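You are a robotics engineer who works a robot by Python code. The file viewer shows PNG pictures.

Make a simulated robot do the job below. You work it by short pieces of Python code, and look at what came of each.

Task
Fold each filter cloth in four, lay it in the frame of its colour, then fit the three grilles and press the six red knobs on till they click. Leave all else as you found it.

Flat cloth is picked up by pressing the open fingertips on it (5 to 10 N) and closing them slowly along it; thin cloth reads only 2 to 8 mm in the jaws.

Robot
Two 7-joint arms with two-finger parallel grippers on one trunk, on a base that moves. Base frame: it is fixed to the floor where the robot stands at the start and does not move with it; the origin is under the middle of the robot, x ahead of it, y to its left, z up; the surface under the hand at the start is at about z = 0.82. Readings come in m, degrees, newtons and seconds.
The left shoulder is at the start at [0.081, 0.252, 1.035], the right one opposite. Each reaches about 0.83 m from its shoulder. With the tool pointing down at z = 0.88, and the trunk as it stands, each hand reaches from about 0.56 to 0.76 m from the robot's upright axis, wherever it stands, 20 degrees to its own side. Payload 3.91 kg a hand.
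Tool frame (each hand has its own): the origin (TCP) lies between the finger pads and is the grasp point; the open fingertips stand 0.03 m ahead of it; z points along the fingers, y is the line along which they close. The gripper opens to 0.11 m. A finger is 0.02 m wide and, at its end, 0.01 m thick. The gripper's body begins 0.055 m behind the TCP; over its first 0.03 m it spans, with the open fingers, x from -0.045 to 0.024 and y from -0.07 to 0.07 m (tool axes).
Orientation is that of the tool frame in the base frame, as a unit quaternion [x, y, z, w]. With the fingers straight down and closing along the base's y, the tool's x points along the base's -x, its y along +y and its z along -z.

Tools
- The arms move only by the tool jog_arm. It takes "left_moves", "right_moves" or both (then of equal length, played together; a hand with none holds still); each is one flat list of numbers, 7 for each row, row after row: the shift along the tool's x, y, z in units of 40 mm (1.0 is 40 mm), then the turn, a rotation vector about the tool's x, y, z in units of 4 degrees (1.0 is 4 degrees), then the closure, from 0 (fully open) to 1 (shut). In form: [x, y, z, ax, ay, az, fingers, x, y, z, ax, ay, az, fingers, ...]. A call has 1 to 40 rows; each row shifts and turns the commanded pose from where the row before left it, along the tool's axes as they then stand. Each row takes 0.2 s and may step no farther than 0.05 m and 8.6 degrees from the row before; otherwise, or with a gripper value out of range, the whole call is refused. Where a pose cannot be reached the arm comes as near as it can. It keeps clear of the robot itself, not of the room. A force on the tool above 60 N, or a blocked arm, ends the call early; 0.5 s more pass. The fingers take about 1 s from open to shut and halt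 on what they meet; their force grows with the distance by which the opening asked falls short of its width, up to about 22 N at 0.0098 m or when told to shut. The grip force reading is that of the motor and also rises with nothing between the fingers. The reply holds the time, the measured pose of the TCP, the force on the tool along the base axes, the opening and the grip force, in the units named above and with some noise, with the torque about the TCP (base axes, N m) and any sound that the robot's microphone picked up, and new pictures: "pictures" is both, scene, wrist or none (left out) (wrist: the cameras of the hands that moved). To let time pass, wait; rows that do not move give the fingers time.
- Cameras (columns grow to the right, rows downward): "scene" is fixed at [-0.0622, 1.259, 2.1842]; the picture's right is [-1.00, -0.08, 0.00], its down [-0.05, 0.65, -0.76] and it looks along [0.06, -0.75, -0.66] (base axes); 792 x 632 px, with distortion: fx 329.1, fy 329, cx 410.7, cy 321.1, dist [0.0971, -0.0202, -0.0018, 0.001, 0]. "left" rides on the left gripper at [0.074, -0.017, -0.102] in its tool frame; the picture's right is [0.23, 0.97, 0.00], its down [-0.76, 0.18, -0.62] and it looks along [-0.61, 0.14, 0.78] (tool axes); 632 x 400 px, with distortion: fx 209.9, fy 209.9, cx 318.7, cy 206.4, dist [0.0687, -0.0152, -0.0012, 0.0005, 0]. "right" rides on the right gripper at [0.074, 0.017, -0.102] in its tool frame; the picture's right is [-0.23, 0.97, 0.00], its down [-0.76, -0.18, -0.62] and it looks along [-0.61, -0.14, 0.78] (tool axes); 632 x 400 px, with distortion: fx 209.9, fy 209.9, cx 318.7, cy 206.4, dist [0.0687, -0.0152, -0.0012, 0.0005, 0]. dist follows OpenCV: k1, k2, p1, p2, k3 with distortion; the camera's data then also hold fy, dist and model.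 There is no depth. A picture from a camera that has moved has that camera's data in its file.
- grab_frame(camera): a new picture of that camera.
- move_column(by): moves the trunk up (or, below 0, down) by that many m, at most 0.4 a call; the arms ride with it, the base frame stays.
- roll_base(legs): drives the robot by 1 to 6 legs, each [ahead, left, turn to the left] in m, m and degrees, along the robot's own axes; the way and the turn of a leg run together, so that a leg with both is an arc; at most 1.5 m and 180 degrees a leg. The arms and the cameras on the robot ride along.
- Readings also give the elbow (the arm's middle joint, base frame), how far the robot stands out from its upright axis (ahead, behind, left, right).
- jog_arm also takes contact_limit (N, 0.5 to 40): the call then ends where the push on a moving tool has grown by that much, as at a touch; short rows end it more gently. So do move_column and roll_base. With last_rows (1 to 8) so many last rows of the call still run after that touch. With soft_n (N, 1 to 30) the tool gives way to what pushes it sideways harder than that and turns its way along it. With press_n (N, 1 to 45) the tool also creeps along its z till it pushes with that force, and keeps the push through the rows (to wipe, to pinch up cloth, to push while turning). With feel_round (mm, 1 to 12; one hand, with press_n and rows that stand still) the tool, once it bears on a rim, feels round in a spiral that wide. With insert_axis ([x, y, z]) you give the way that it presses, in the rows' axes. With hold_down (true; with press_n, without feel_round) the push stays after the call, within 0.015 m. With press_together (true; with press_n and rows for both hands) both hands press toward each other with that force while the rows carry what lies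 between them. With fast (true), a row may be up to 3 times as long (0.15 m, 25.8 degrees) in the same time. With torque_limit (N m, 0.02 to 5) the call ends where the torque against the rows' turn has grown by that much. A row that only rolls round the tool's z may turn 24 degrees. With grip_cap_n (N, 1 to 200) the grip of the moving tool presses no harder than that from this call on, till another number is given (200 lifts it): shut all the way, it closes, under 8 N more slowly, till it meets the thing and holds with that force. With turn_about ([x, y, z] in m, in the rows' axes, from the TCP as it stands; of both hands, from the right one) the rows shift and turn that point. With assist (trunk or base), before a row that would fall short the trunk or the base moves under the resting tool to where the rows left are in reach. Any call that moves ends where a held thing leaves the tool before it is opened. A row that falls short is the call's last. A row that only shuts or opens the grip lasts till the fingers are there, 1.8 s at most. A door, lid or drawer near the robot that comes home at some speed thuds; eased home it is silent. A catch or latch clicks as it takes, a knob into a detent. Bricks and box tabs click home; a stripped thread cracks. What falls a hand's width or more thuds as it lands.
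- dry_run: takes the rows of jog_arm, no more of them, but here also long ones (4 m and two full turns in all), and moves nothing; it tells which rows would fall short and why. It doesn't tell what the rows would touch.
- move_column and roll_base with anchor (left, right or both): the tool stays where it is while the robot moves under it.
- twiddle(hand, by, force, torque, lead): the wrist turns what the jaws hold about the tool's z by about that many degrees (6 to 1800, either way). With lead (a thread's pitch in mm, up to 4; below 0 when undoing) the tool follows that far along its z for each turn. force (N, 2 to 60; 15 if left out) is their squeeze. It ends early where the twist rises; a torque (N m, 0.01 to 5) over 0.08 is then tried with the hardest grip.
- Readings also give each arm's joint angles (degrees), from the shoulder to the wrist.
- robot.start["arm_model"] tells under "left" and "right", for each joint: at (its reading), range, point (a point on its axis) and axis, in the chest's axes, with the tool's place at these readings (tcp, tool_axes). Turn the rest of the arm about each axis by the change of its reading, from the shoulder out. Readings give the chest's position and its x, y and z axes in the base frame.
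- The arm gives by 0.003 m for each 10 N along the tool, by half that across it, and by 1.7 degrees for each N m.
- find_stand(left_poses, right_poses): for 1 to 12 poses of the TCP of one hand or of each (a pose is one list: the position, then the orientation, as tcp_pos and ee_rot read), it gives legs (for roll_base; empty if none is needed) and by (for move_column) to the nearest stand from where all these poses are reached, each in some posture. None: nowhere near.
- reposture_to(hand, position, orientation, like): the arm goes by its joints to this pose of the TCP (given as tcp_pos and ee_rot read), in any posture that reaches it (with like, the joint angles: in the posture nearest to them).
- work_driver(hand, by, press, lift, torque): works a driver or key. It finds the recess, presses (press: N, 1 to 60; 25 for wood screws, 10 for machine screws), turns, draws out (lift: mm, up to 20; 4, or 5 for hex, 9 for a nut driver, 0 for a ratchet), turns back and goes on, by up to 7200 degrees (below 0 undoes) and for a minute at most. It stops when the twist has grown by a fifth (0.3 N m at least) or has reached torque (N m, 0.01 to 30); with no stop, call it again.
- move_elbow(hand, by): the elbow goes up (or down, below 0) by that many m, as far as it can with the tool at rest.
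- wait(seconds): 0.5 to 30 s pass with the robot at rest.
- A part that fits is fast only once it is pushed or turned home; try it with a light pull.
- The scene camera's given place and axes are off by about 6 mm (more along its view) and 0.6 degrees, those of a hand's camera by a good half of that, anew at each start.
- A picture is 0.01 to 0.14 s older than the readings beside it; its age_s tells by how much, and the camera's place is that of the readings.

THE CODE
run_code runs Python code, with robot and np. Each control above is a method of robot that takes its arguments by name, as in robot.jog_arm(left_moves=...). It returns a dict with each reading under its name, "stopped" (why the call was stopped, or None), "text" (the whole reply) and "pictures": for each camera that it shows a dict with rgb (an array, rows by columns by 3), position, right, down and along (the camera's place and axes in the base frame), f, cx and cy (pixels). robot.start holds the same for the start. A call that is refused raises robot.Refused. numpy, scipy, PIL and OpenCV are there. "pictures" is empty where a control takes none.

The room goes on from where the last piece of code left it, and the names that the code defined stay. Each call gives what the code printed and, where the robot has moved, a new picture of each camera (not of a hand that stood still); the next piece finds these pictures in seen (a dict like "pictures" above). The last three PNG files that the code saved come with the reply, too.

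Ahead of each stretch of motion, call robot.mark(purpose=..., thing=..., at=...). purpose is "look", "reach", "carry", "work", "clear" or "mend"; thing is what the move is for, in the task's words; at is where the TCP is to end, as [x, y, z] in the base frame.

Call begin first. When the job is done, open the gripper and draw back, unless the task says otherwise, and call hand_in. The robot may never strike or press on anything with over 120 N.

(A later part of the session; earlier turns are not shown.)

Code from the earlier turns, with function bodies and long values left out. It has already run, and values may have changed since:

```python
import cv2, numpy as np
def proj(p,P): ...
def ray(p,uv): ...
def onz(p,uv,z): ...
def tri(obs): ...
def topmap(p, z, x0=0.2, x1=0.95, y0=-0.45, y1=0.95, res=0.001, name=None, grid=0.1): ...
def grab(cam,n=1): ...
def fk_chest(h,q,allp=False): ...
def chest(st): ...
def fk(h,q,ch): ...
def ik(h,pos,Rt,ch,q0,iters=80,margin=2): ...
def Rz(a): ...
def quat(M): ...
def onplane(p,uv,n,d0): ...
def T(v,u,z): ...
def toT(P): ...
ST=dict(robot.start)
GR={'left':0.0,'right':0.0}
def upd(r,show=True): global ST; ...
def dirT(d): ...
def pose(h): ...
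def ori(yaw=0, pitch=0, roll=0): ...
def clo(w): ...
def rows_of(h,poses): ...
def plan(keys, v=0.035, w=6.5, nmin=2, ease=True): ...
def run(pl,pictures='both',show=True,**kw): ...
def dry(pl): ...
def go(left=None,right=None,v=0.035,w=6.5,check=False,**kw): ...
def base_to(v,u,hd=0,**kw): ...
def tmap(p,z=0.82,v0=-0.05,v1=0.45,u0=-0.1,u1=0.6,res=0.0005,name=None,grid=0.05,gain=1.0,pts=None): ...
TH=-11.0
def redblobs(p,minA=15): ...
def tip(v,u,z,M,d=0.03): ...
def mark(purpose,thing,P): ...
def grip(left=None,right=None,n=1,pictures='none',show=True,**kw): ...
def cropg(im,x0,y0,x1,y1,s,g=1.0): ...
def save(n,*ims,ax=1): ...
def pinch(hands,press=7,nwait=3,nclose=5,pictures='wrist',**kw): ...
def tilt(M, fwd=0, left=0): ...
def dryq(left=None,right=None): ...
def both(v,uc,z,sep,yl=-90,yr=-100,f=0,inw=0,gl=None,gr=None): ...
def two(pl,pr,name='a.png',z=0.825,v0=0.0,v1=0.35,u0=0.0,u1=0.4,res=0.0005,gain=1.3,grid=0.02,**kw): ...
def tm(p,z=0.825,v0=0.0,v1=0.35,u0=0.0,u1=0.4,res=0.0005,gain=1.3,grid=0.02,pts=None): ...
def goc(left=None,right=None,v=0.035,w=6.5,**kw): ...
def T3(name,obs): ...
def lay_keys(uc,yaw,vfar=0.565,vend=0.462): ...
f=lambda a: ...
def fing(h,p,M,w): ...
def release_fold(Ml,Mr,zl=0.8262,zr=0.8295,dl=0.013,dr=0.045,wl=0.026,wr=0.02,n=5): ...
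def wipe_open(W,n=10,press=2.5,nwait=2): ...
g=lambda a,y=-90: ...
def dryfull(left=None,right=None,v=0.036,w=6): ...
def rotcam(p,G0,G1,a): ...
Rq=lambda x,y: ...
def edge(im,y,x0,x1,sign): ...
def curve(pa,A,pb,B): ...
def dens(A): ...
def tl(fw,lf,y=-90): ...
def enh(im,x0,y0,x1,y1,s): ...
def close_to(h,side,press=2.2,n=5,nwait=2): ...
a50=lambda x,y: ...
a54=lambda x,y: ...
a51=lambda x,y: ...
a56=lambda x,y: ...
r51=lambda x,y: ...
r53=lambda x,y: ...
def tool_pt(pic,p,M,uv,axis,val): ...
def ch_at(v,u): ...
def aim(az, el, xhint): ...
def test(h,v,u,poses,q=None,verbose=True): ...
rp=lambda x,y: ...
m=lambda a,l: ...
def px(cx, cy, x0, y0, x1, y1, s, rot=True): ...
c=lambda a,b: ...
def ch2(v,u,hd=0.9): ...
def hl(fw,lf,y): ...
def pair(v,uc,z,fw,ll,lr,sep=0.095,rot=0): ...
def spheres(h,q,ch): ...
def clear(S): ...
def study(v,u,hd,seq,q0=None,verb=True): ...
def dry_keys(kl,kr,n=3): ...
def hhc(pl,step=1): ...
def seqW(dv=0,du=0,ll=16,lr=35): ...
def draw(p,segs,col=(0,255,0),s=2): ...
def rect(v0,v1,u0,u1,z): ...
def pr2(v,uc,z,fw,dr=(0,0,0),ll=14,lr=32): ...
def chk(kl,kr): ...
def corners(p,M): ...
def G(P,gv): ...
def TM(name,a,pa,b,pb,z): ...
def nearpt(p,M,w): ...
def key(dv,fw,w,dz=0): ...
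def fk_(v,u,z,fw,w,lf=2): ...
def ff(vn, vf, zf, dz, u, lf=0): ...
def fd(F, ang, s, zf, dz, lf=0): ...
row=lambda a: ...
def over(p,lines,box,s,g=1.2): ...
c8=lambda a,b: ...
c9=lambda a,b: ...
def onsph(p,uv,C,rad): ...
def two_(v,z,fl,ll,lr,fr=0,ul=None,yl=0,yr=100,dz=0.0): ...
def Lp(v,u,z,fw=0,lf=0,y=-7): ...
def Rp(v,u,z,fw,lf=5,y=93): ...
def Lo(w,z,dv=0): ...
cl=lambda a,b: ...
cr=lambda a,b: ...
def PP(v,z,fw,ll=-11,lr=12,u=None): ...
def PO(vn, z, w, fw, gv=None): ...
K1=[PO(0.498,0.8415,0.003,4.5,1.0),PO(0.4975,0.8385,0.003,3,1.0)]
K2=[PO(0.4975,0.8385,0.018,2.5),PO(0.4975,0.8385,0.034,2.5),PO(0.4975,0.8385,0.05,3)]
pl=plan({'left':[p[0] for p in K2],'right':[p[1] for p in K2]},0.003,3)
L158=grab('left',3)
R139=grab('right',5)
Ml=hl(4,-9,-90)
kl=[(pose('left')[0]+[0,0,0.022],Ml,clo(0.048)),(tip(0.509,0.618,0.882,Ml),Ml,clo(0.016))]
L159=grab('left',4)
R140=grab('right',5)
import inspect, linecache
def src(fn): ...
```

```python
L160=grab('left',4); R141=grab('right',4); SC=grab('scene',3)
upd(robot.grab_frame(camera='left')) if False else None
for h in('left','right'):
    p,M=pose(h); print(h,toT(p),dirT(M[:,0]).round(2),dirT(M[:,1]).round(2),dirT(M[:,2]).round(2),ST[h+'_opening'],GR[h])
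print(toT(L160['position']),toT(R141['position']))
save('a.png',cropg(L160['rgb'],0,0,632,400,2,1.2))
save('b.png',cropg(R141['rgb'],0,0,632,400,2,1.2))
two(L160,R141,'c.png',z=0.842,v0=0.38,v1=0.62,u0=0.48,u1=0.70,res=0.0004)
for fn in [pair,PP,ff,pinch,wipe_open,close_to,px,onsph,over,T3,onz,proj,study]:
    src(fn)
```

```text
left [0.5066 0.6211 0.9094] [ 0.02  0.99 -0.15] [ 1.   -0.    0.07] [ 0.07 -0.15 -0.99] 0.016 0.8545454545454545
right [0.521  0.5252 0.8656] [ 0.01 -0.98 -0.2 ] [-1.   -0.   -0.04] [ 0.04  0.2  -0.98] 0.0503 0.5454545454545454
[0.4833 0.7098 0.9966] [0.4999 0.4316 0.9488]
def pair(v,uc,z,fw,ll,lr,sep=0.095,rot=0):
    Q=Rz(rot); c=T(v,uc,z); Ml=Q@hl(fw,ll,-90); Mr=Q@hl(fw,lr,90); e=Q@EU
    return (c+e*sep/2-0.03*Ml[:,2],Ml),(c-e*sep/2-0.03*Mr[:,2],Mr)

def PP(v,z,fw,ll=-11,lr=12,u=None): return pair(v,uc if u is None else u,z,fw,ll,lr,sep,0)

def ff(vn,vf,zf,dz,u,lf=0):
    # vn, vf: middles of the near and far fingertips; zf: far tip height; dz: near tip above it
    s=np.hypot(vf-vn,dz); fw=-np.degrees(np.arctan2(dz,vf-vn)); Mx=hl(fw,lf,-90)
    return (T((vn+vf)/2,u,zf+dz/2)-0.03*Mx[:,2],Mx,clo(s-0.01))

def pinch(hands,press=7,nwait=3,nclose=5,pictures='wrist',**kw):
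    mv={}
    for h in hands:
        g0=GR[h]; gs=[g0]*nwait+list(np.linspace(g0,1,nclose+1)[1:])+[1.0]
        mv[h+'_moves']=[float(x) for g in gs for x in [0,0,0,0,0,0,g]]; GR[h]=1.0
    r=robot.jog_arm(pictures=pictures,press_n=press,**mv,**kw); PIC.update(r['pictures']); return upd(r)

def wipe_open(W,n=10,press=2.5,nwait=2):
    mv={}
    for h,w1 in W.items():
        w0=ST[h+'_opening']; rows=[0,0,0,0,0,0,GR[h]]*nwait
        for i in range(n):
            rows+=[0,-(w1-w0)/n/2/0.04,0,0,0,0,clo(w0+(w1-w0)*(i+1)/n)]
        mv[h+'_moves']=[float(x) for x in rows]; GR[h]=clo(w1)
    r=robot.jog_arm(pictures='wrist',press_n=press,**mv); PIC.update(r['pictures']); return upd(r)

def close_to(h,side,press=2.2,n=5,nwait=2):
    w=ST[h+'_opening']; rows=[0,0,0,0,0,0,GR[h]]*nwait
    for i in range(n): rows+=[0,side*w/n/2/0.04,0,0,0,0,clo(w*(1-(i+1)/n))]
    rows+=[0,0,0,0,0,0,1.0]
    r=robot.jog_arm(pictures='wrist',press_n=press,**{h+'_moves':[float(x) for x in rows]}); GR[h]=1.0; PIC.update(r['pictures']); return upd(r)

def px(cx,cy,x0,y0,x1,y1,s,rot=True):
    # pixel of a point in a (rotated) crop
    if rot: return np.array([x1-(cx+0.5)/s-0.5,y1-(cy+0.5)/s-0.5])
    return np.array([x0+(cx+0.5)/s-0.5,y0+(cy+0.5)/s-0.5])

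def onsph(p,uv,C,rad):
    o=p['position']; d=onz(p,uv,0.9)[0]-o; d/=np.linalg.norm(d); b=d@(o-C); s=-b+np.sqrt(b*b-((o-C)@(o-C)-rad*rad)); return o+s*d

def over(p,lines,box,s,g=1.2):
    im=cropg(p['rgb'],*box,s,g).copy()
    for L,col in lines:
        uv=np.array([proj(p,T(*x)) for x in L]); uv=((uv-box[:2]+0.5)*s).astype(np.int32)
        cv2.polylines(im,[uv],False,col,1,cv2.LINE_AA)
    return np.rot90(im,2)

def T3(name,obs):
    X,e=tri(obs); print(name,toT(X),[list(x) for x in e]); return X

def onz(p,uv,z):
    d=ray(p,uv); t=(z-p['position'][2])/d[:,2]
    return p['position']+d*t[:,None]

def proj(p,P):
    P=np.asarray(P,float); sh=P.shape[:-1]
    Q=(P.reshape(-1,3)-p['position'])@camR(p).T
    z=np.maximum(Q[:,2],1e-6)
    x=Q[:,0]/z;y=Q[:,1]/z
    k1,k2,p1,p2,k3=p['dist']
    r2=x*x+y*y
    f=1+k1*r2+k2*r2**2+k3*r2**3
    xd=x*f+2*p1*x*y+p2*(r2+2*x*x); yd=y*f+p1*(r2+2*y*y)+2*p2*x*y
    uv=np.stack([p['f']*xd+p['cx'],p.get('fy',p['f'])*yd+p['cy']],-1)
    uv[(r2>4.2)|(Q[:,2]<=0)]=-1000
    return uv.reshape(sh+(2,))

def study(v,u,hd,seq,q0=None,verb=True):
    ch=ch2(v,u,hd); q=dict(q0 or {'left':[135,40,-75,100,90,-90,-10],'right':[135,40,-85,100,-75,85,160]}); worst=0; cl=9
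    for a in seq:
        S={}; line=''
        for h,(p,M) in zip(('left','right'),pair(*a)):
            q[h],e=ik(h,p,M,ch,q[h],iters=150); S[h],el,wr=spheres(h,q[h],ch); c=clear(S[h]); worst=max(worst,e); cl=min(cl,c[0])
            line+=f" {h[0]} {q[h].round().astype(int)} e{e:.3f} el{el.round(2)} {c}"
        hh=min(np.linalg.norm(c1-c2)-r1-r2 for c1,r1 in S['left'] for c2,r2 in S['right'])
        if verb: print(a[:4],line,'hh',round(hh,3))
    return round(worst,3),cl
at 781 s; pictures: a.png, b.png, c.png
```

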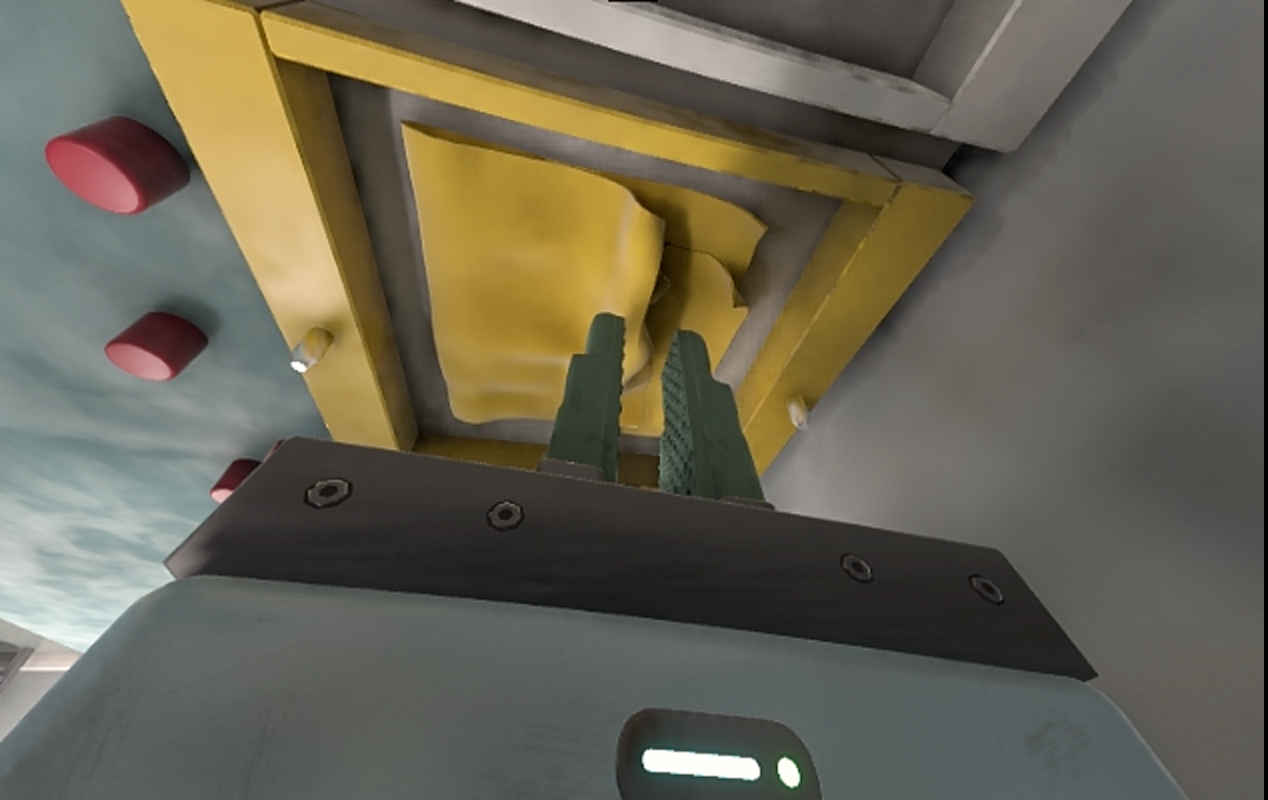

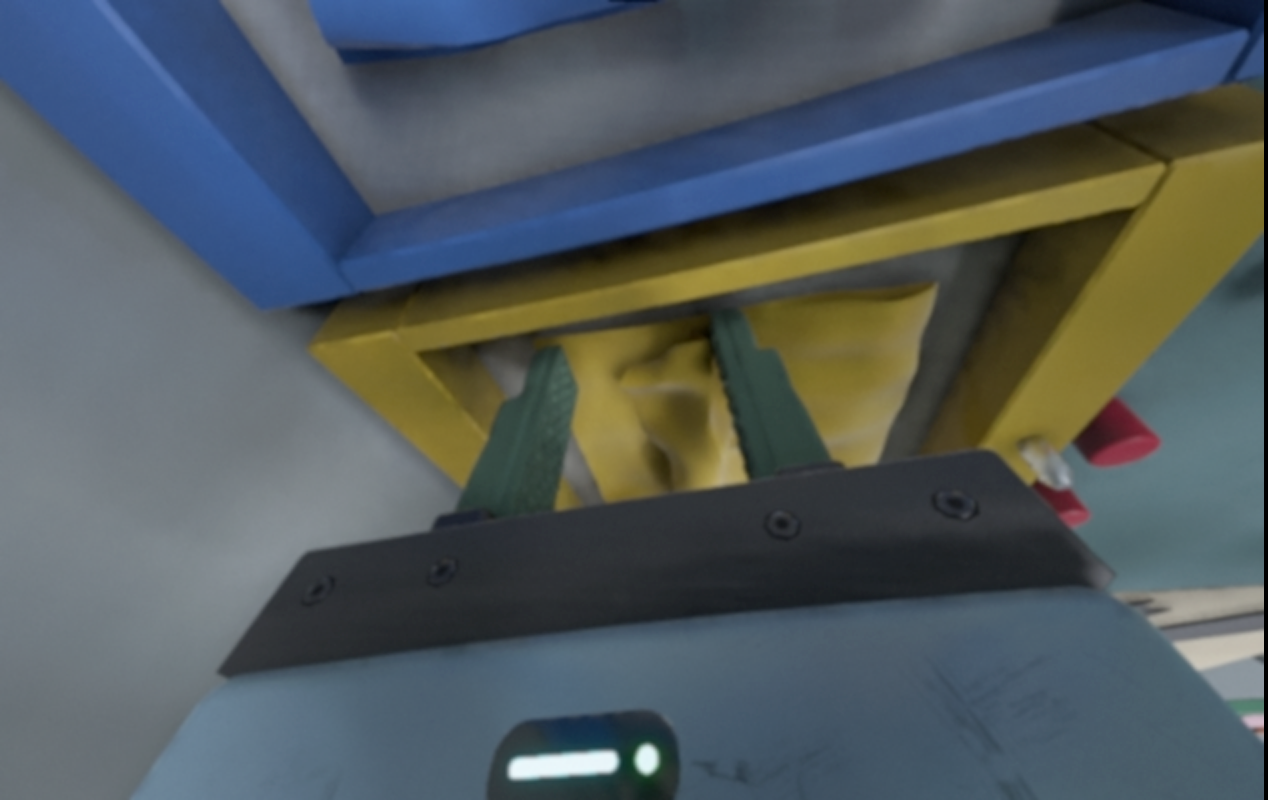

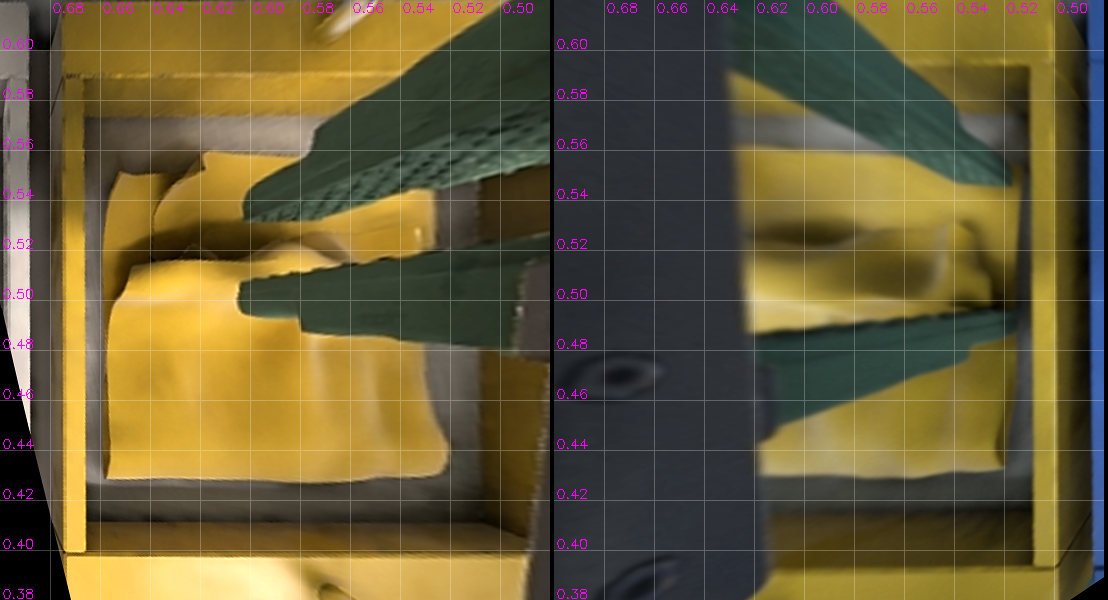

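```python
save('a.png',cropg(L160['rgb'],250,60,410,230,7,1.5))
save('b.png',cropg(R141['rgb'],250,130,420,270,7,1.5))
print(ST['left_force'],ST['right_force'],ST['left_joint angles'],ST['right_joint angles'])
for h in('left','right'):
    p,M=pose(h); print(np.round(fing(h,p,M,ST[h+'_opening']),3))
```

```text
[-0.2, -0.2, -0.9] [-0.2, 0.0, 4.1] [129.5, 1.7, -87.0, 40.7, 95.3, -87.6, -52.1] [120.4, 3.7, -72.4, 38.8, -97.7, 89.2, 124.5]
[[0.501 0.607 0.881]
 [0.501 0.627 0.878]
 [0.491 0.607 0.88 ]
 [0.491 0.627 0.877]
 [0.517 0.607 0.882]
 [0.517 0.626 0.879]
 [0.527 0.607 0.883]
 [0.527 0.626 0.88 ]]
[[0.547 0.541 0.839]
 [0.548 0.521 0.835]
 [0.557 0.541 0.84 ]
 [0.558 0.522 0.836]
 [0.497 0.541 0.837]
 [0.497 0.521 0.833]
 [0.487 0.541 0.837]
 [0.487 0.521 0.833]]
at 781 s; pictures: a.png, b.png
```

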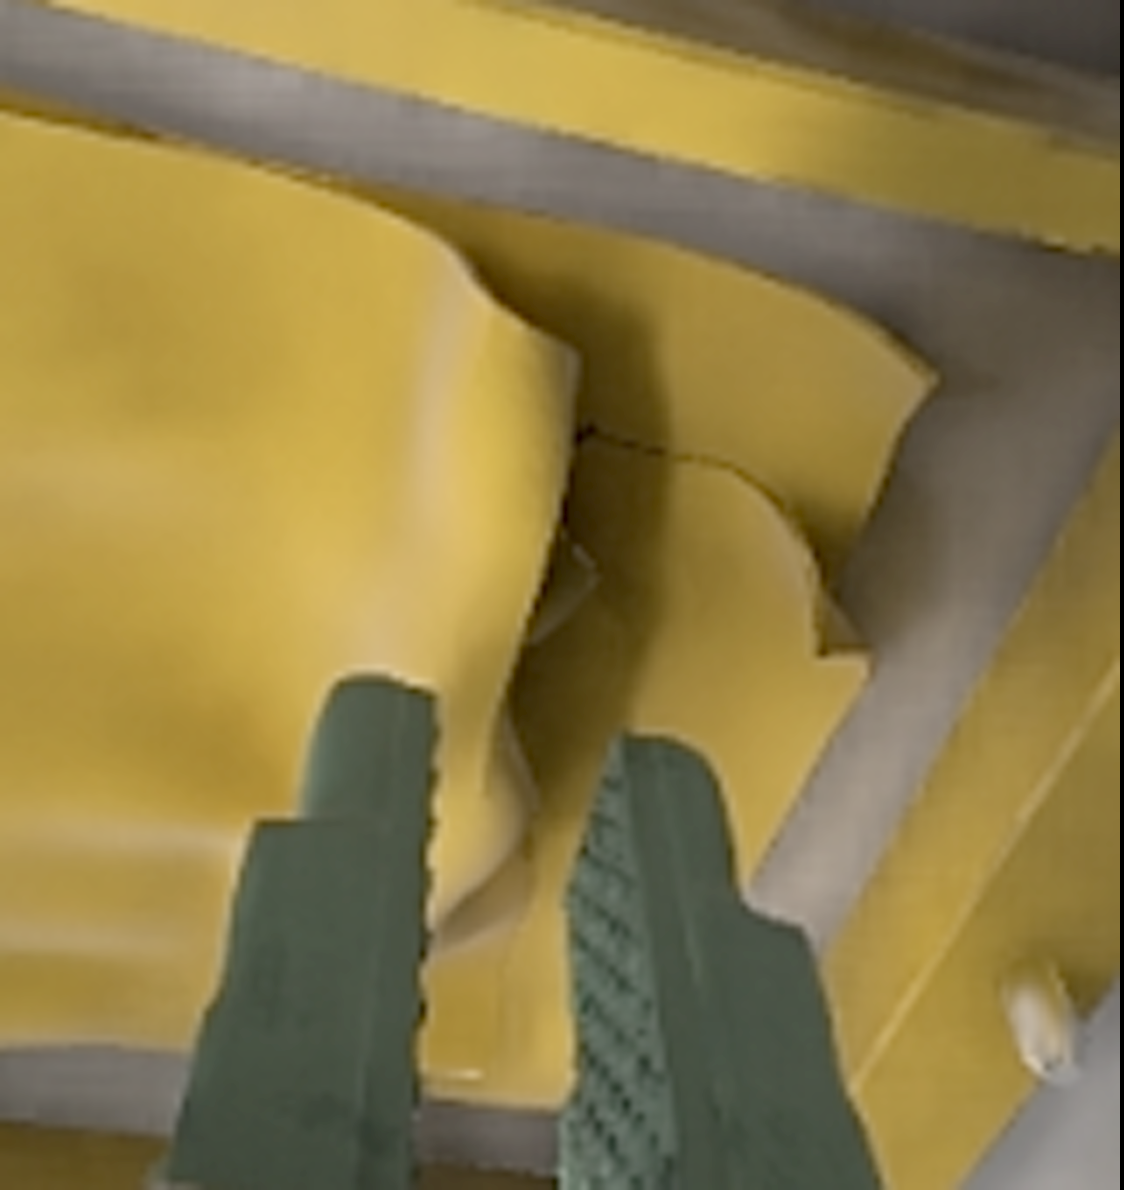

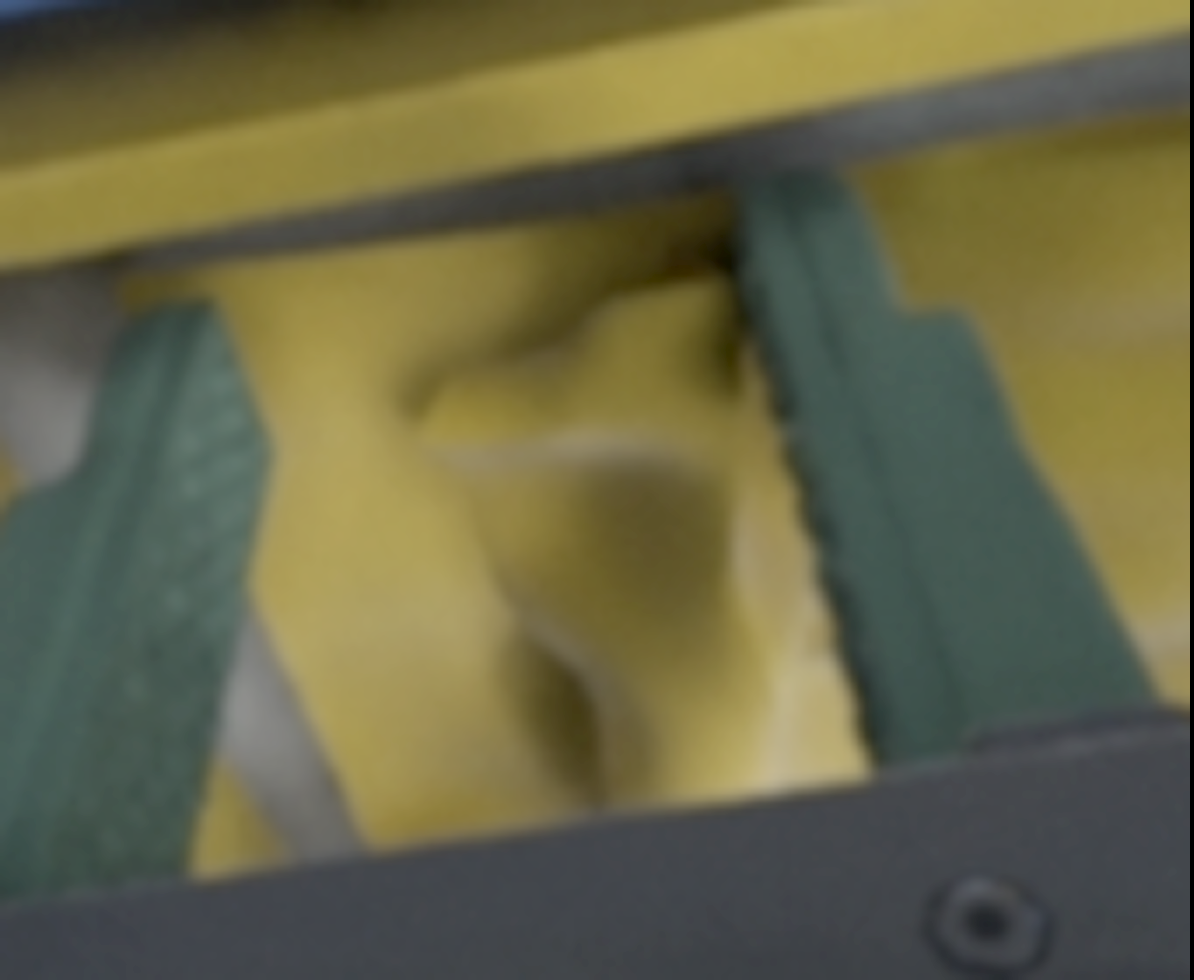

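```python
def LO(vn,u,z,w,fw,lf=-9,y=-90):
    Mx=hl(fw,lf,y); return (tip(vn+w/2*np.cos(np.radians(fw)),u,z+w/2*np.sin(np.radians(fw)),Mx),Mx,clo(w))
x,y,a=ST['robot x, y, heading']; print(toT([x,y,0]),a-TH)
for bv in(-0.175,-0.152):
    ch=ch2(bv,0.577,0.8) 
    for fw in(0,-1.5):
        k=LO(0.492,0.622,0.837,0.06,fw); q,e=ik('left',k[0],k[1],ch,ST['left_joint angles'],iters=150); 
        k2=LO(0.492,0.545,0.837,0.06,fw,12,90); q2,e2=ik('right',k2[0],k2[1],ch,ST['right_joint angles'],iters=150)
        print(bv,fw,q.round(),round(e,4),q2.round(),round(e2,4))
print(ST['stands out ahead, behind, left, right'] if 'stands out ahead, behind, left, right' in ST else [k for k in ST])
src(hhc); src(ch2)
```

```text
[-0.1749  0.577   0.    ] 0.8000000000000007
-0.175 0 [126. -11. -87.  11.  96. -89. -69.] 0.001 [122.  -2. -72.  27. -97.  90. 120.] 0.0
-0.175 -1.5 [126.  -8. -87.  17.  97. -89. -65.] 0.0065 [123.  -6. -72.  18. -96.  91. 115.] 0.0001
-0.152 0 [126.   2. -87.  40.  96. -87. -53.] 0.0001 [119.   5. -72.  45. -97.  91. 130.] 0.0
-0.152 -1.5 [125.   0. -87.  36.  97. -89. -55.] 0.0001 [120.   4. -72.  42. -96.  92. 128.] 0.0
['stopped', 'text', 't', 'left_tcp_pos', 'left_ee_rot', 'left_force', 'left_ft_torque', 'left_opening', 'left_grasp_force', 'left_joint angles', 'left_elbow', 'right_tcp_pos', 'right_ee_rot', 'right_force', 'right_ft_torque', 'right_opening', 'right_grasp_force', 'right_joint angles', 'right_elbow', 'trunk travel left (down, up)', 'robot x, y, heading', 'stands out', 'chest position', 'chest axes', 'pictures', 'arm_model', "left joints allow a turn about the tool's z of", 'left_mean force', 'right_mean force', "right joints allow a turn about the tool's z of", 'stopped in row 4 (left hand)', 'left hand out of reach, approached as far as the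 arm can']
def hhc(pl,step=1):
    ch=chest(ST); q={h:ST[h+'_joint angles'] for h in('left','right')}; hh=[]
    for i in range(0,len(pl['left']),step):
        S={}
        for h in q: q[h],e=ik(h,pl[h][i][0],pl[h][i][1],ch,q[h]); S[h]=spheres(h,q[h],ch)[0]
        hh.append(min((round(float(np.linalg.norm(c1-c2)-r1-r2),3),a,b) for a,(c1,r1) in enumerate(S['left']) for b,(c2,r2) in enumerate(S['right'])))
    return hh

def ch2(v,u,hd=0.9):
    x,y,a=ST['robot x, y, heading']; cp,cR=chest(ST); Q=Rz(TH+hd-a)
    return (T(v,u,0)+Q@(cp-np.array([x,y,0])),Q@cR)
at 781 s; pictures: none, as the robot has not moved
```

```python
mark('work','yellow filter cloth',pose('left')[0])
r=base_to(-0.152,0.577,0.8,anchor='both')
print(ST['stands out'])
```

```text
t 781.9 stopped: None
  left vuz [0.5069 0.6218 0.9096] zdir [ 0.07 -0.15 -0.99] F [-0.1, -0.5, -0.6] open 0.016 gf 0.0 q [129   7 -87  53  95 -87 -45]
  right vuz [0.5213 0.525  0.8659] zdir [ 0.05  0.2  -0.98] F [1.1, 0.3, 4.3] open 0.05 gf 0.1 q [119   9 -72  52 -98  90 132]
base [-0.1518  0.5793  0.    ] 0.6999999999999993
[0.73, 0.32, 0.33, 0.36]
at 782 s; pictures: scene
```

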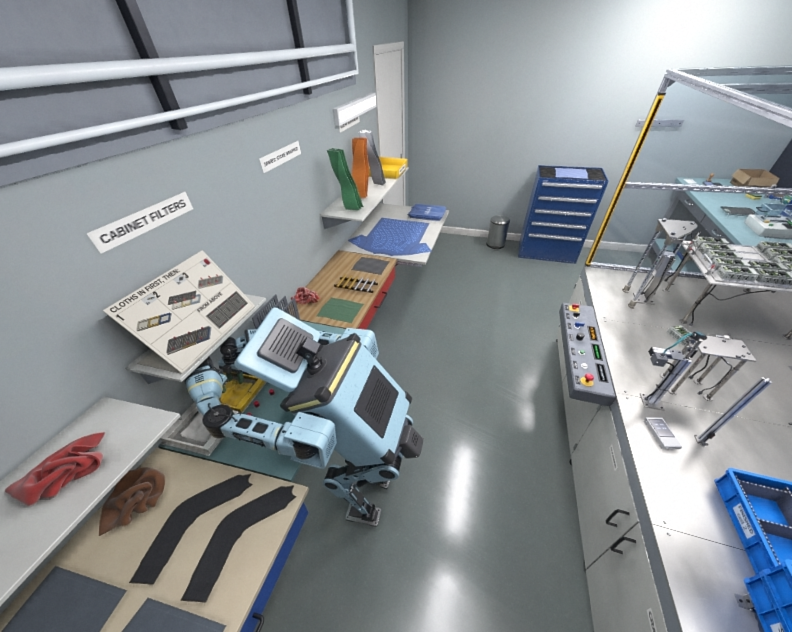

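```python
ks=[LO(0.491,0.622,0.868,0.012,0),LO(0.491,0.622,0.854,0.022,0),LO(0.491,0.622,0.8385,0.036,0)]
pl=plan({'left':ks,'right':[(None,)]*3},0.007,6); print(len(pl['left']),min(hhc(pl,2)))
mark('work','yellow filter cloth',ks[-1][0])
goc(left=ks,v=[0.012,0.005,0.005],pictures='none')
L161=grab('left',3); R142=grab('right',3)
save('a.png',cropg(L161['rgb'],200,30,460,250,5,1.5))
two(L161,R142,'c.png',z=0.84,v0=0.38,v1=0.62,u0=0.48,u1=0.70,res=0.0004)
```

```text
9 (0.037, 9, 10)
t 784.0 stopped: None
  left vuz [0.5096 0.6275 0.8686] zdir [-0.   -0.16 -0.99] F [-0.2, -0.3, -0.7] open 0.035 gf 0.0 q [125   5 -86  48  95 -88 -49]
  right vuz [0.5214 0.5246 0.8664] zdir [ 0.05  0.2  -0.98] F [0.2, -0.1, 1.1] open 0.05 gf 0.1 q [119  10 -72  52 -98  90 132]
  | left joints allow a turn about the tool's z of: [120.0, -220.0]
at 784 s; pictures: scene, left, a.png, c.png
```

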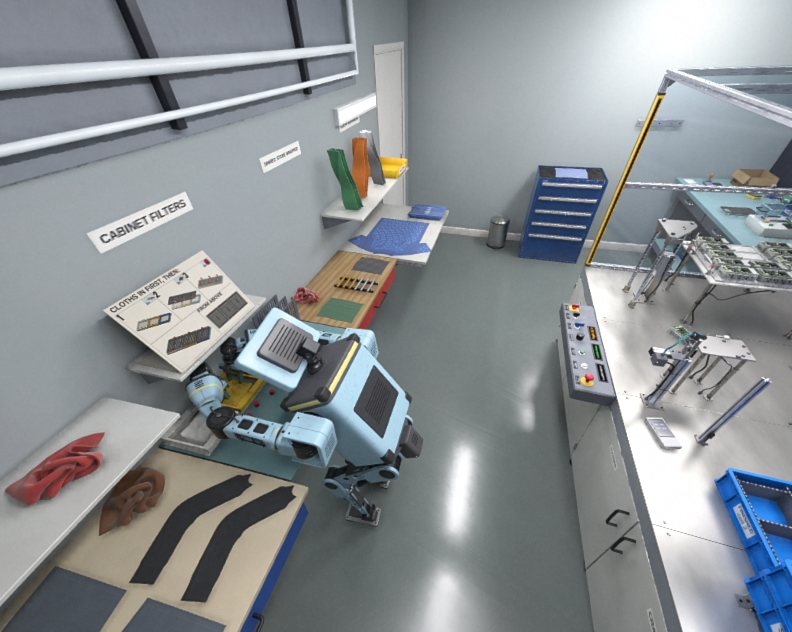

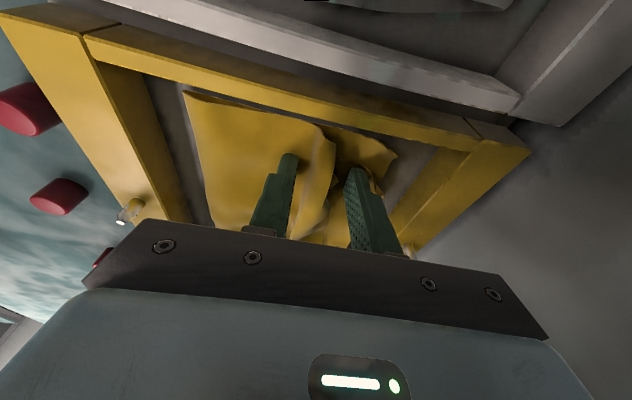

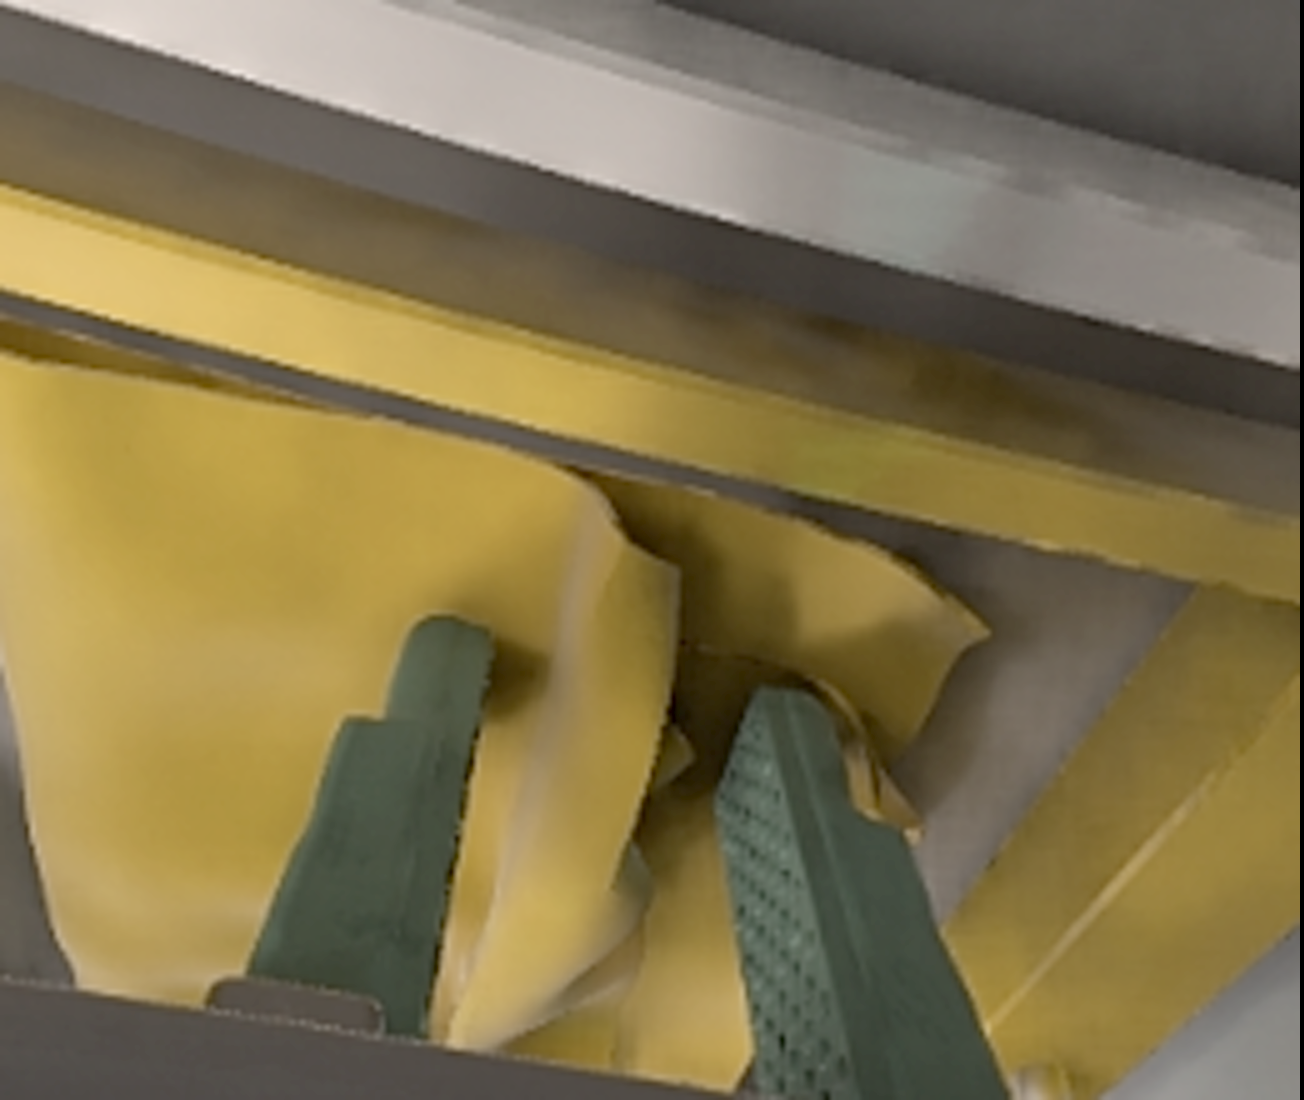

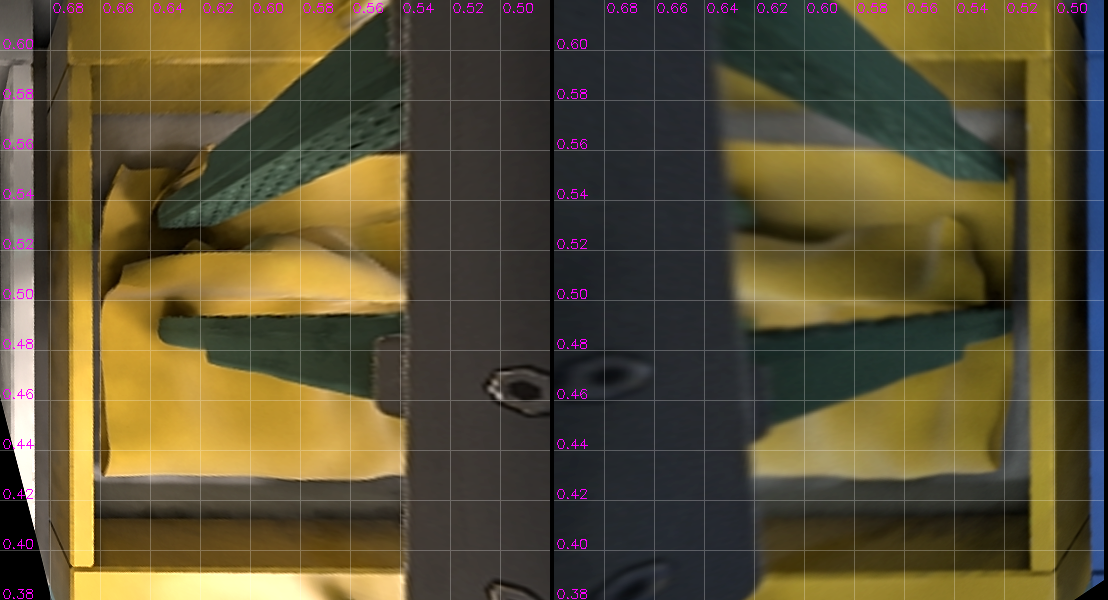

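```python
a=lambda x,y: px(x,y,250,60,410,230,7,False); b=lambda x,y: px(x,y,200,30,460,250,5,False)
T3('canopy corner',[(L160,a(577,352)),(L161,b(680,570))])
T3('layer3 tip',[(L160,a(597,577)),(L161,b(693,757))])
T3('side bend',[(L160,a(487,295)),(L161,b(628,537))])
T3('layer1 corner',[(L160,a(938,378)),(L161,b(992,632))])
T3('hem mid',[(L160,a(540,810)),(L161,b(652,895))])
save('a.png',cropg(L161['rgb'],290,110,380,250,9,1.8))
save('b.png',cropg(R142['rgb'],270,140,400,260,8,1.5))
```

```text
canopy corner [0.5183 0.6376 0.8174] [[np.float64(-0.0), np.float64(0.0)], [np.float64(0.0), np.float64(0.0)]]
layer3 tip [0.5241 0.6214 0.8388] [[np.float64(0.7), np.float64(0.2)], [np.float64(-0.8), np.float64(-0.2)]]
side bend [0.5076 0.6427 0.8206] [[np.float64(2.0), np.float64(0.7)], [np.float64(-2.2), np.float64(-0.8)]]
layer1 corner [0.5521 0.6529 0.8429] [[np.float64(1.3), np.float64(-0.2)], [np.float64(-1.6), np.float64(0.1)]]
hem mid [0.5313 0.5716 0.8209] [[np.float64(0.8), np.float64(0.2)], [np.float64(-0.9), np.float64(-0.2)]]
at 784 s; pictures: a.png, b.png
```

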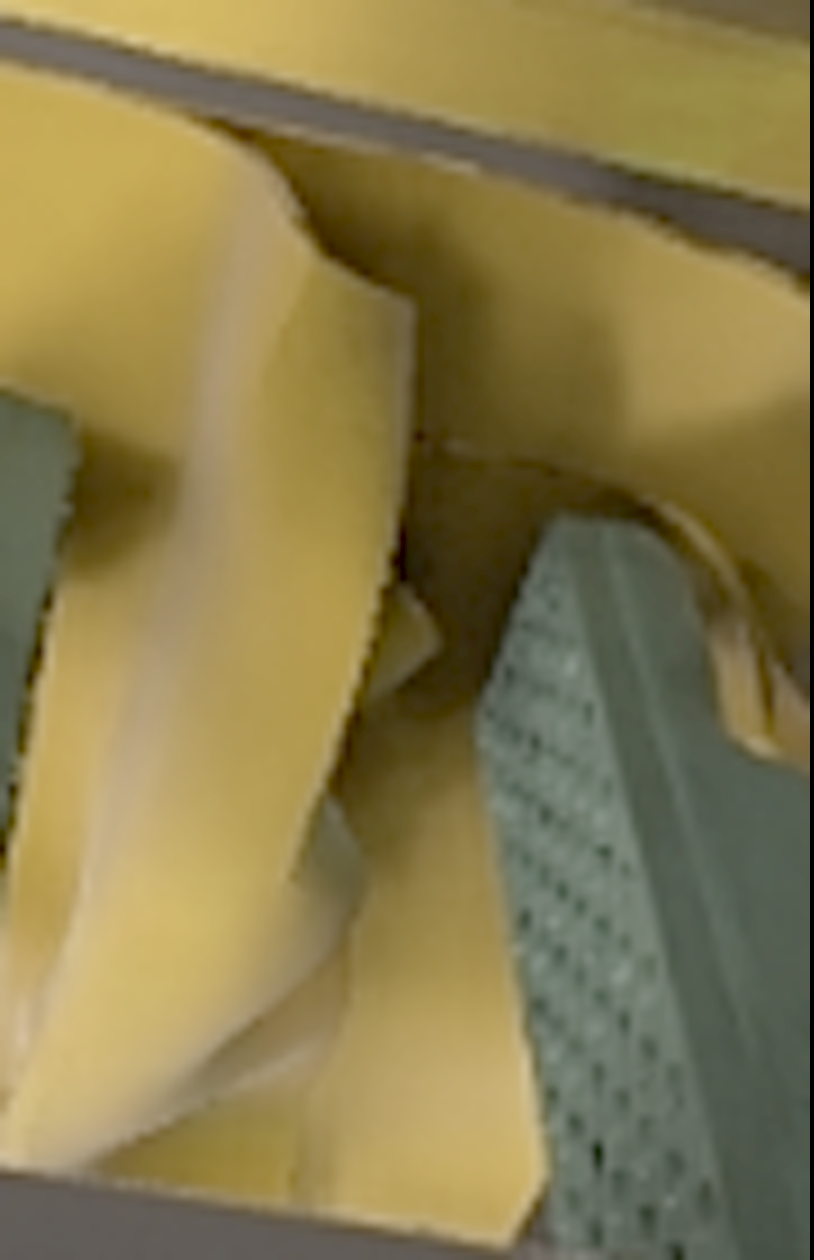

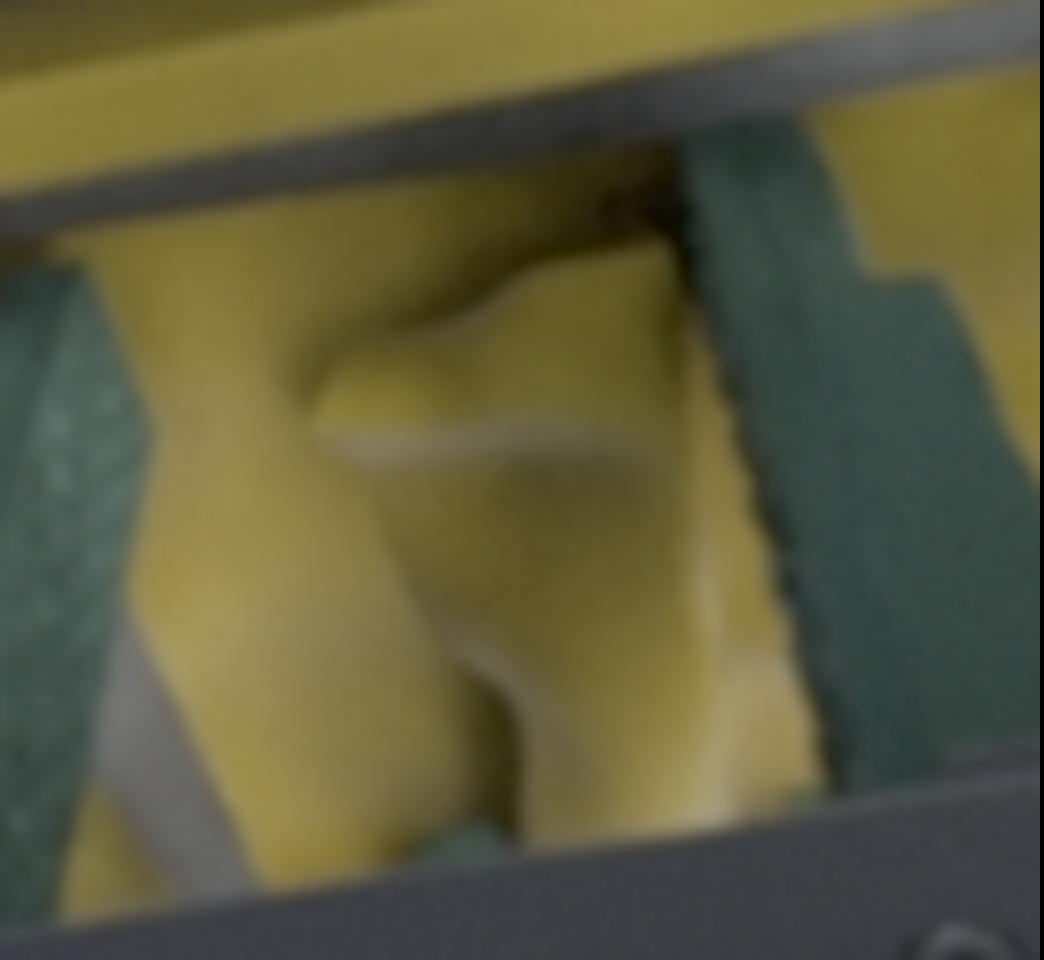

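```python
RO=lambda vn,u,z,w,fw,lf=16: LO(vn,u,z,w,fw,lf,90)
kr=[RO(0.494,0.535,0.861,0.048,1,13),RO(0.489,0.553,0.862,0.024,-0.5),RO(0.489,0.554,0.850,0.024,-0.5),RO(0.489,0.554,0.8385,0.027,-0.5)]
kl1=LO(0.491,0.622,0.835,0.036,0.5)
kl=[kl1,(None,),(None,),(None,)]
pl=plan({'left':kl,'right':kr},0.007,6); print(len(pl['left']),min(hhc(pl,2)))
print(np.round(fing('right',kr[-1][0],kr[-1][1],0.027),3)); print(corners(*kr[-1][:2]).round(3)[:,2].min())
```

```text
12 (0.022, 9, 10)
[[0.516 0.564 0.841]
 [0.516 0.544 0.836]
 [0.526 0.564 0.841]
 [0.526 0.544 0.835]
 [0.489 0.564 0.841]
 [0.489 0.544 0.836]
 [0.479 0.564 0.841]
 [0.479 0.544 0.836]]
0.913
at 784 s; pictures: none, as the robot has not moved
```

```python
mark('work','yellow filter cloth',kr[-1][0])
goc(left=kl,right=kr,v=[0.012,0.012,0.008,0.005],pictures='none')
L162=grab('left',3); R143=grab('right',3)
save('a.png',cropg(L162['rgb'],200,30,460,260,4.5,1.5)); save('b.png',cropg(R143['rgb'],220,100,440,270,5,1.5))
two(L162,R143,'c.png',z=0.84,v0=0.38,v1=0.62,u0=0.48,u1=0.70,res=0.0004)
```

```text
t 786.4 stopped: None
  left vuz [0.508  0.6262 0.8666] zdir [ 0.01 -0.15 -0.99] F [0.5, 0.3, 4.8] open 0.035 gf 0.1 q [125   6 -86  49  94 -87 -48]
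  right vuz [0.5026 0.5463 0.8678] zdir [-0.01  0.28 -0.96] F [0.6, -0.3, 2.1] open 0.0269 gf 0.7 q [117  10 -70  55 -95  90 135]
  | left joints allow a turn about the tool's z of: [120.0, -220.0]
  | right joints allow a turn about the tool's z of: [40.0, -300.0]
at 786 s; pictures: scene, right, a.png, b.png, c.png
```

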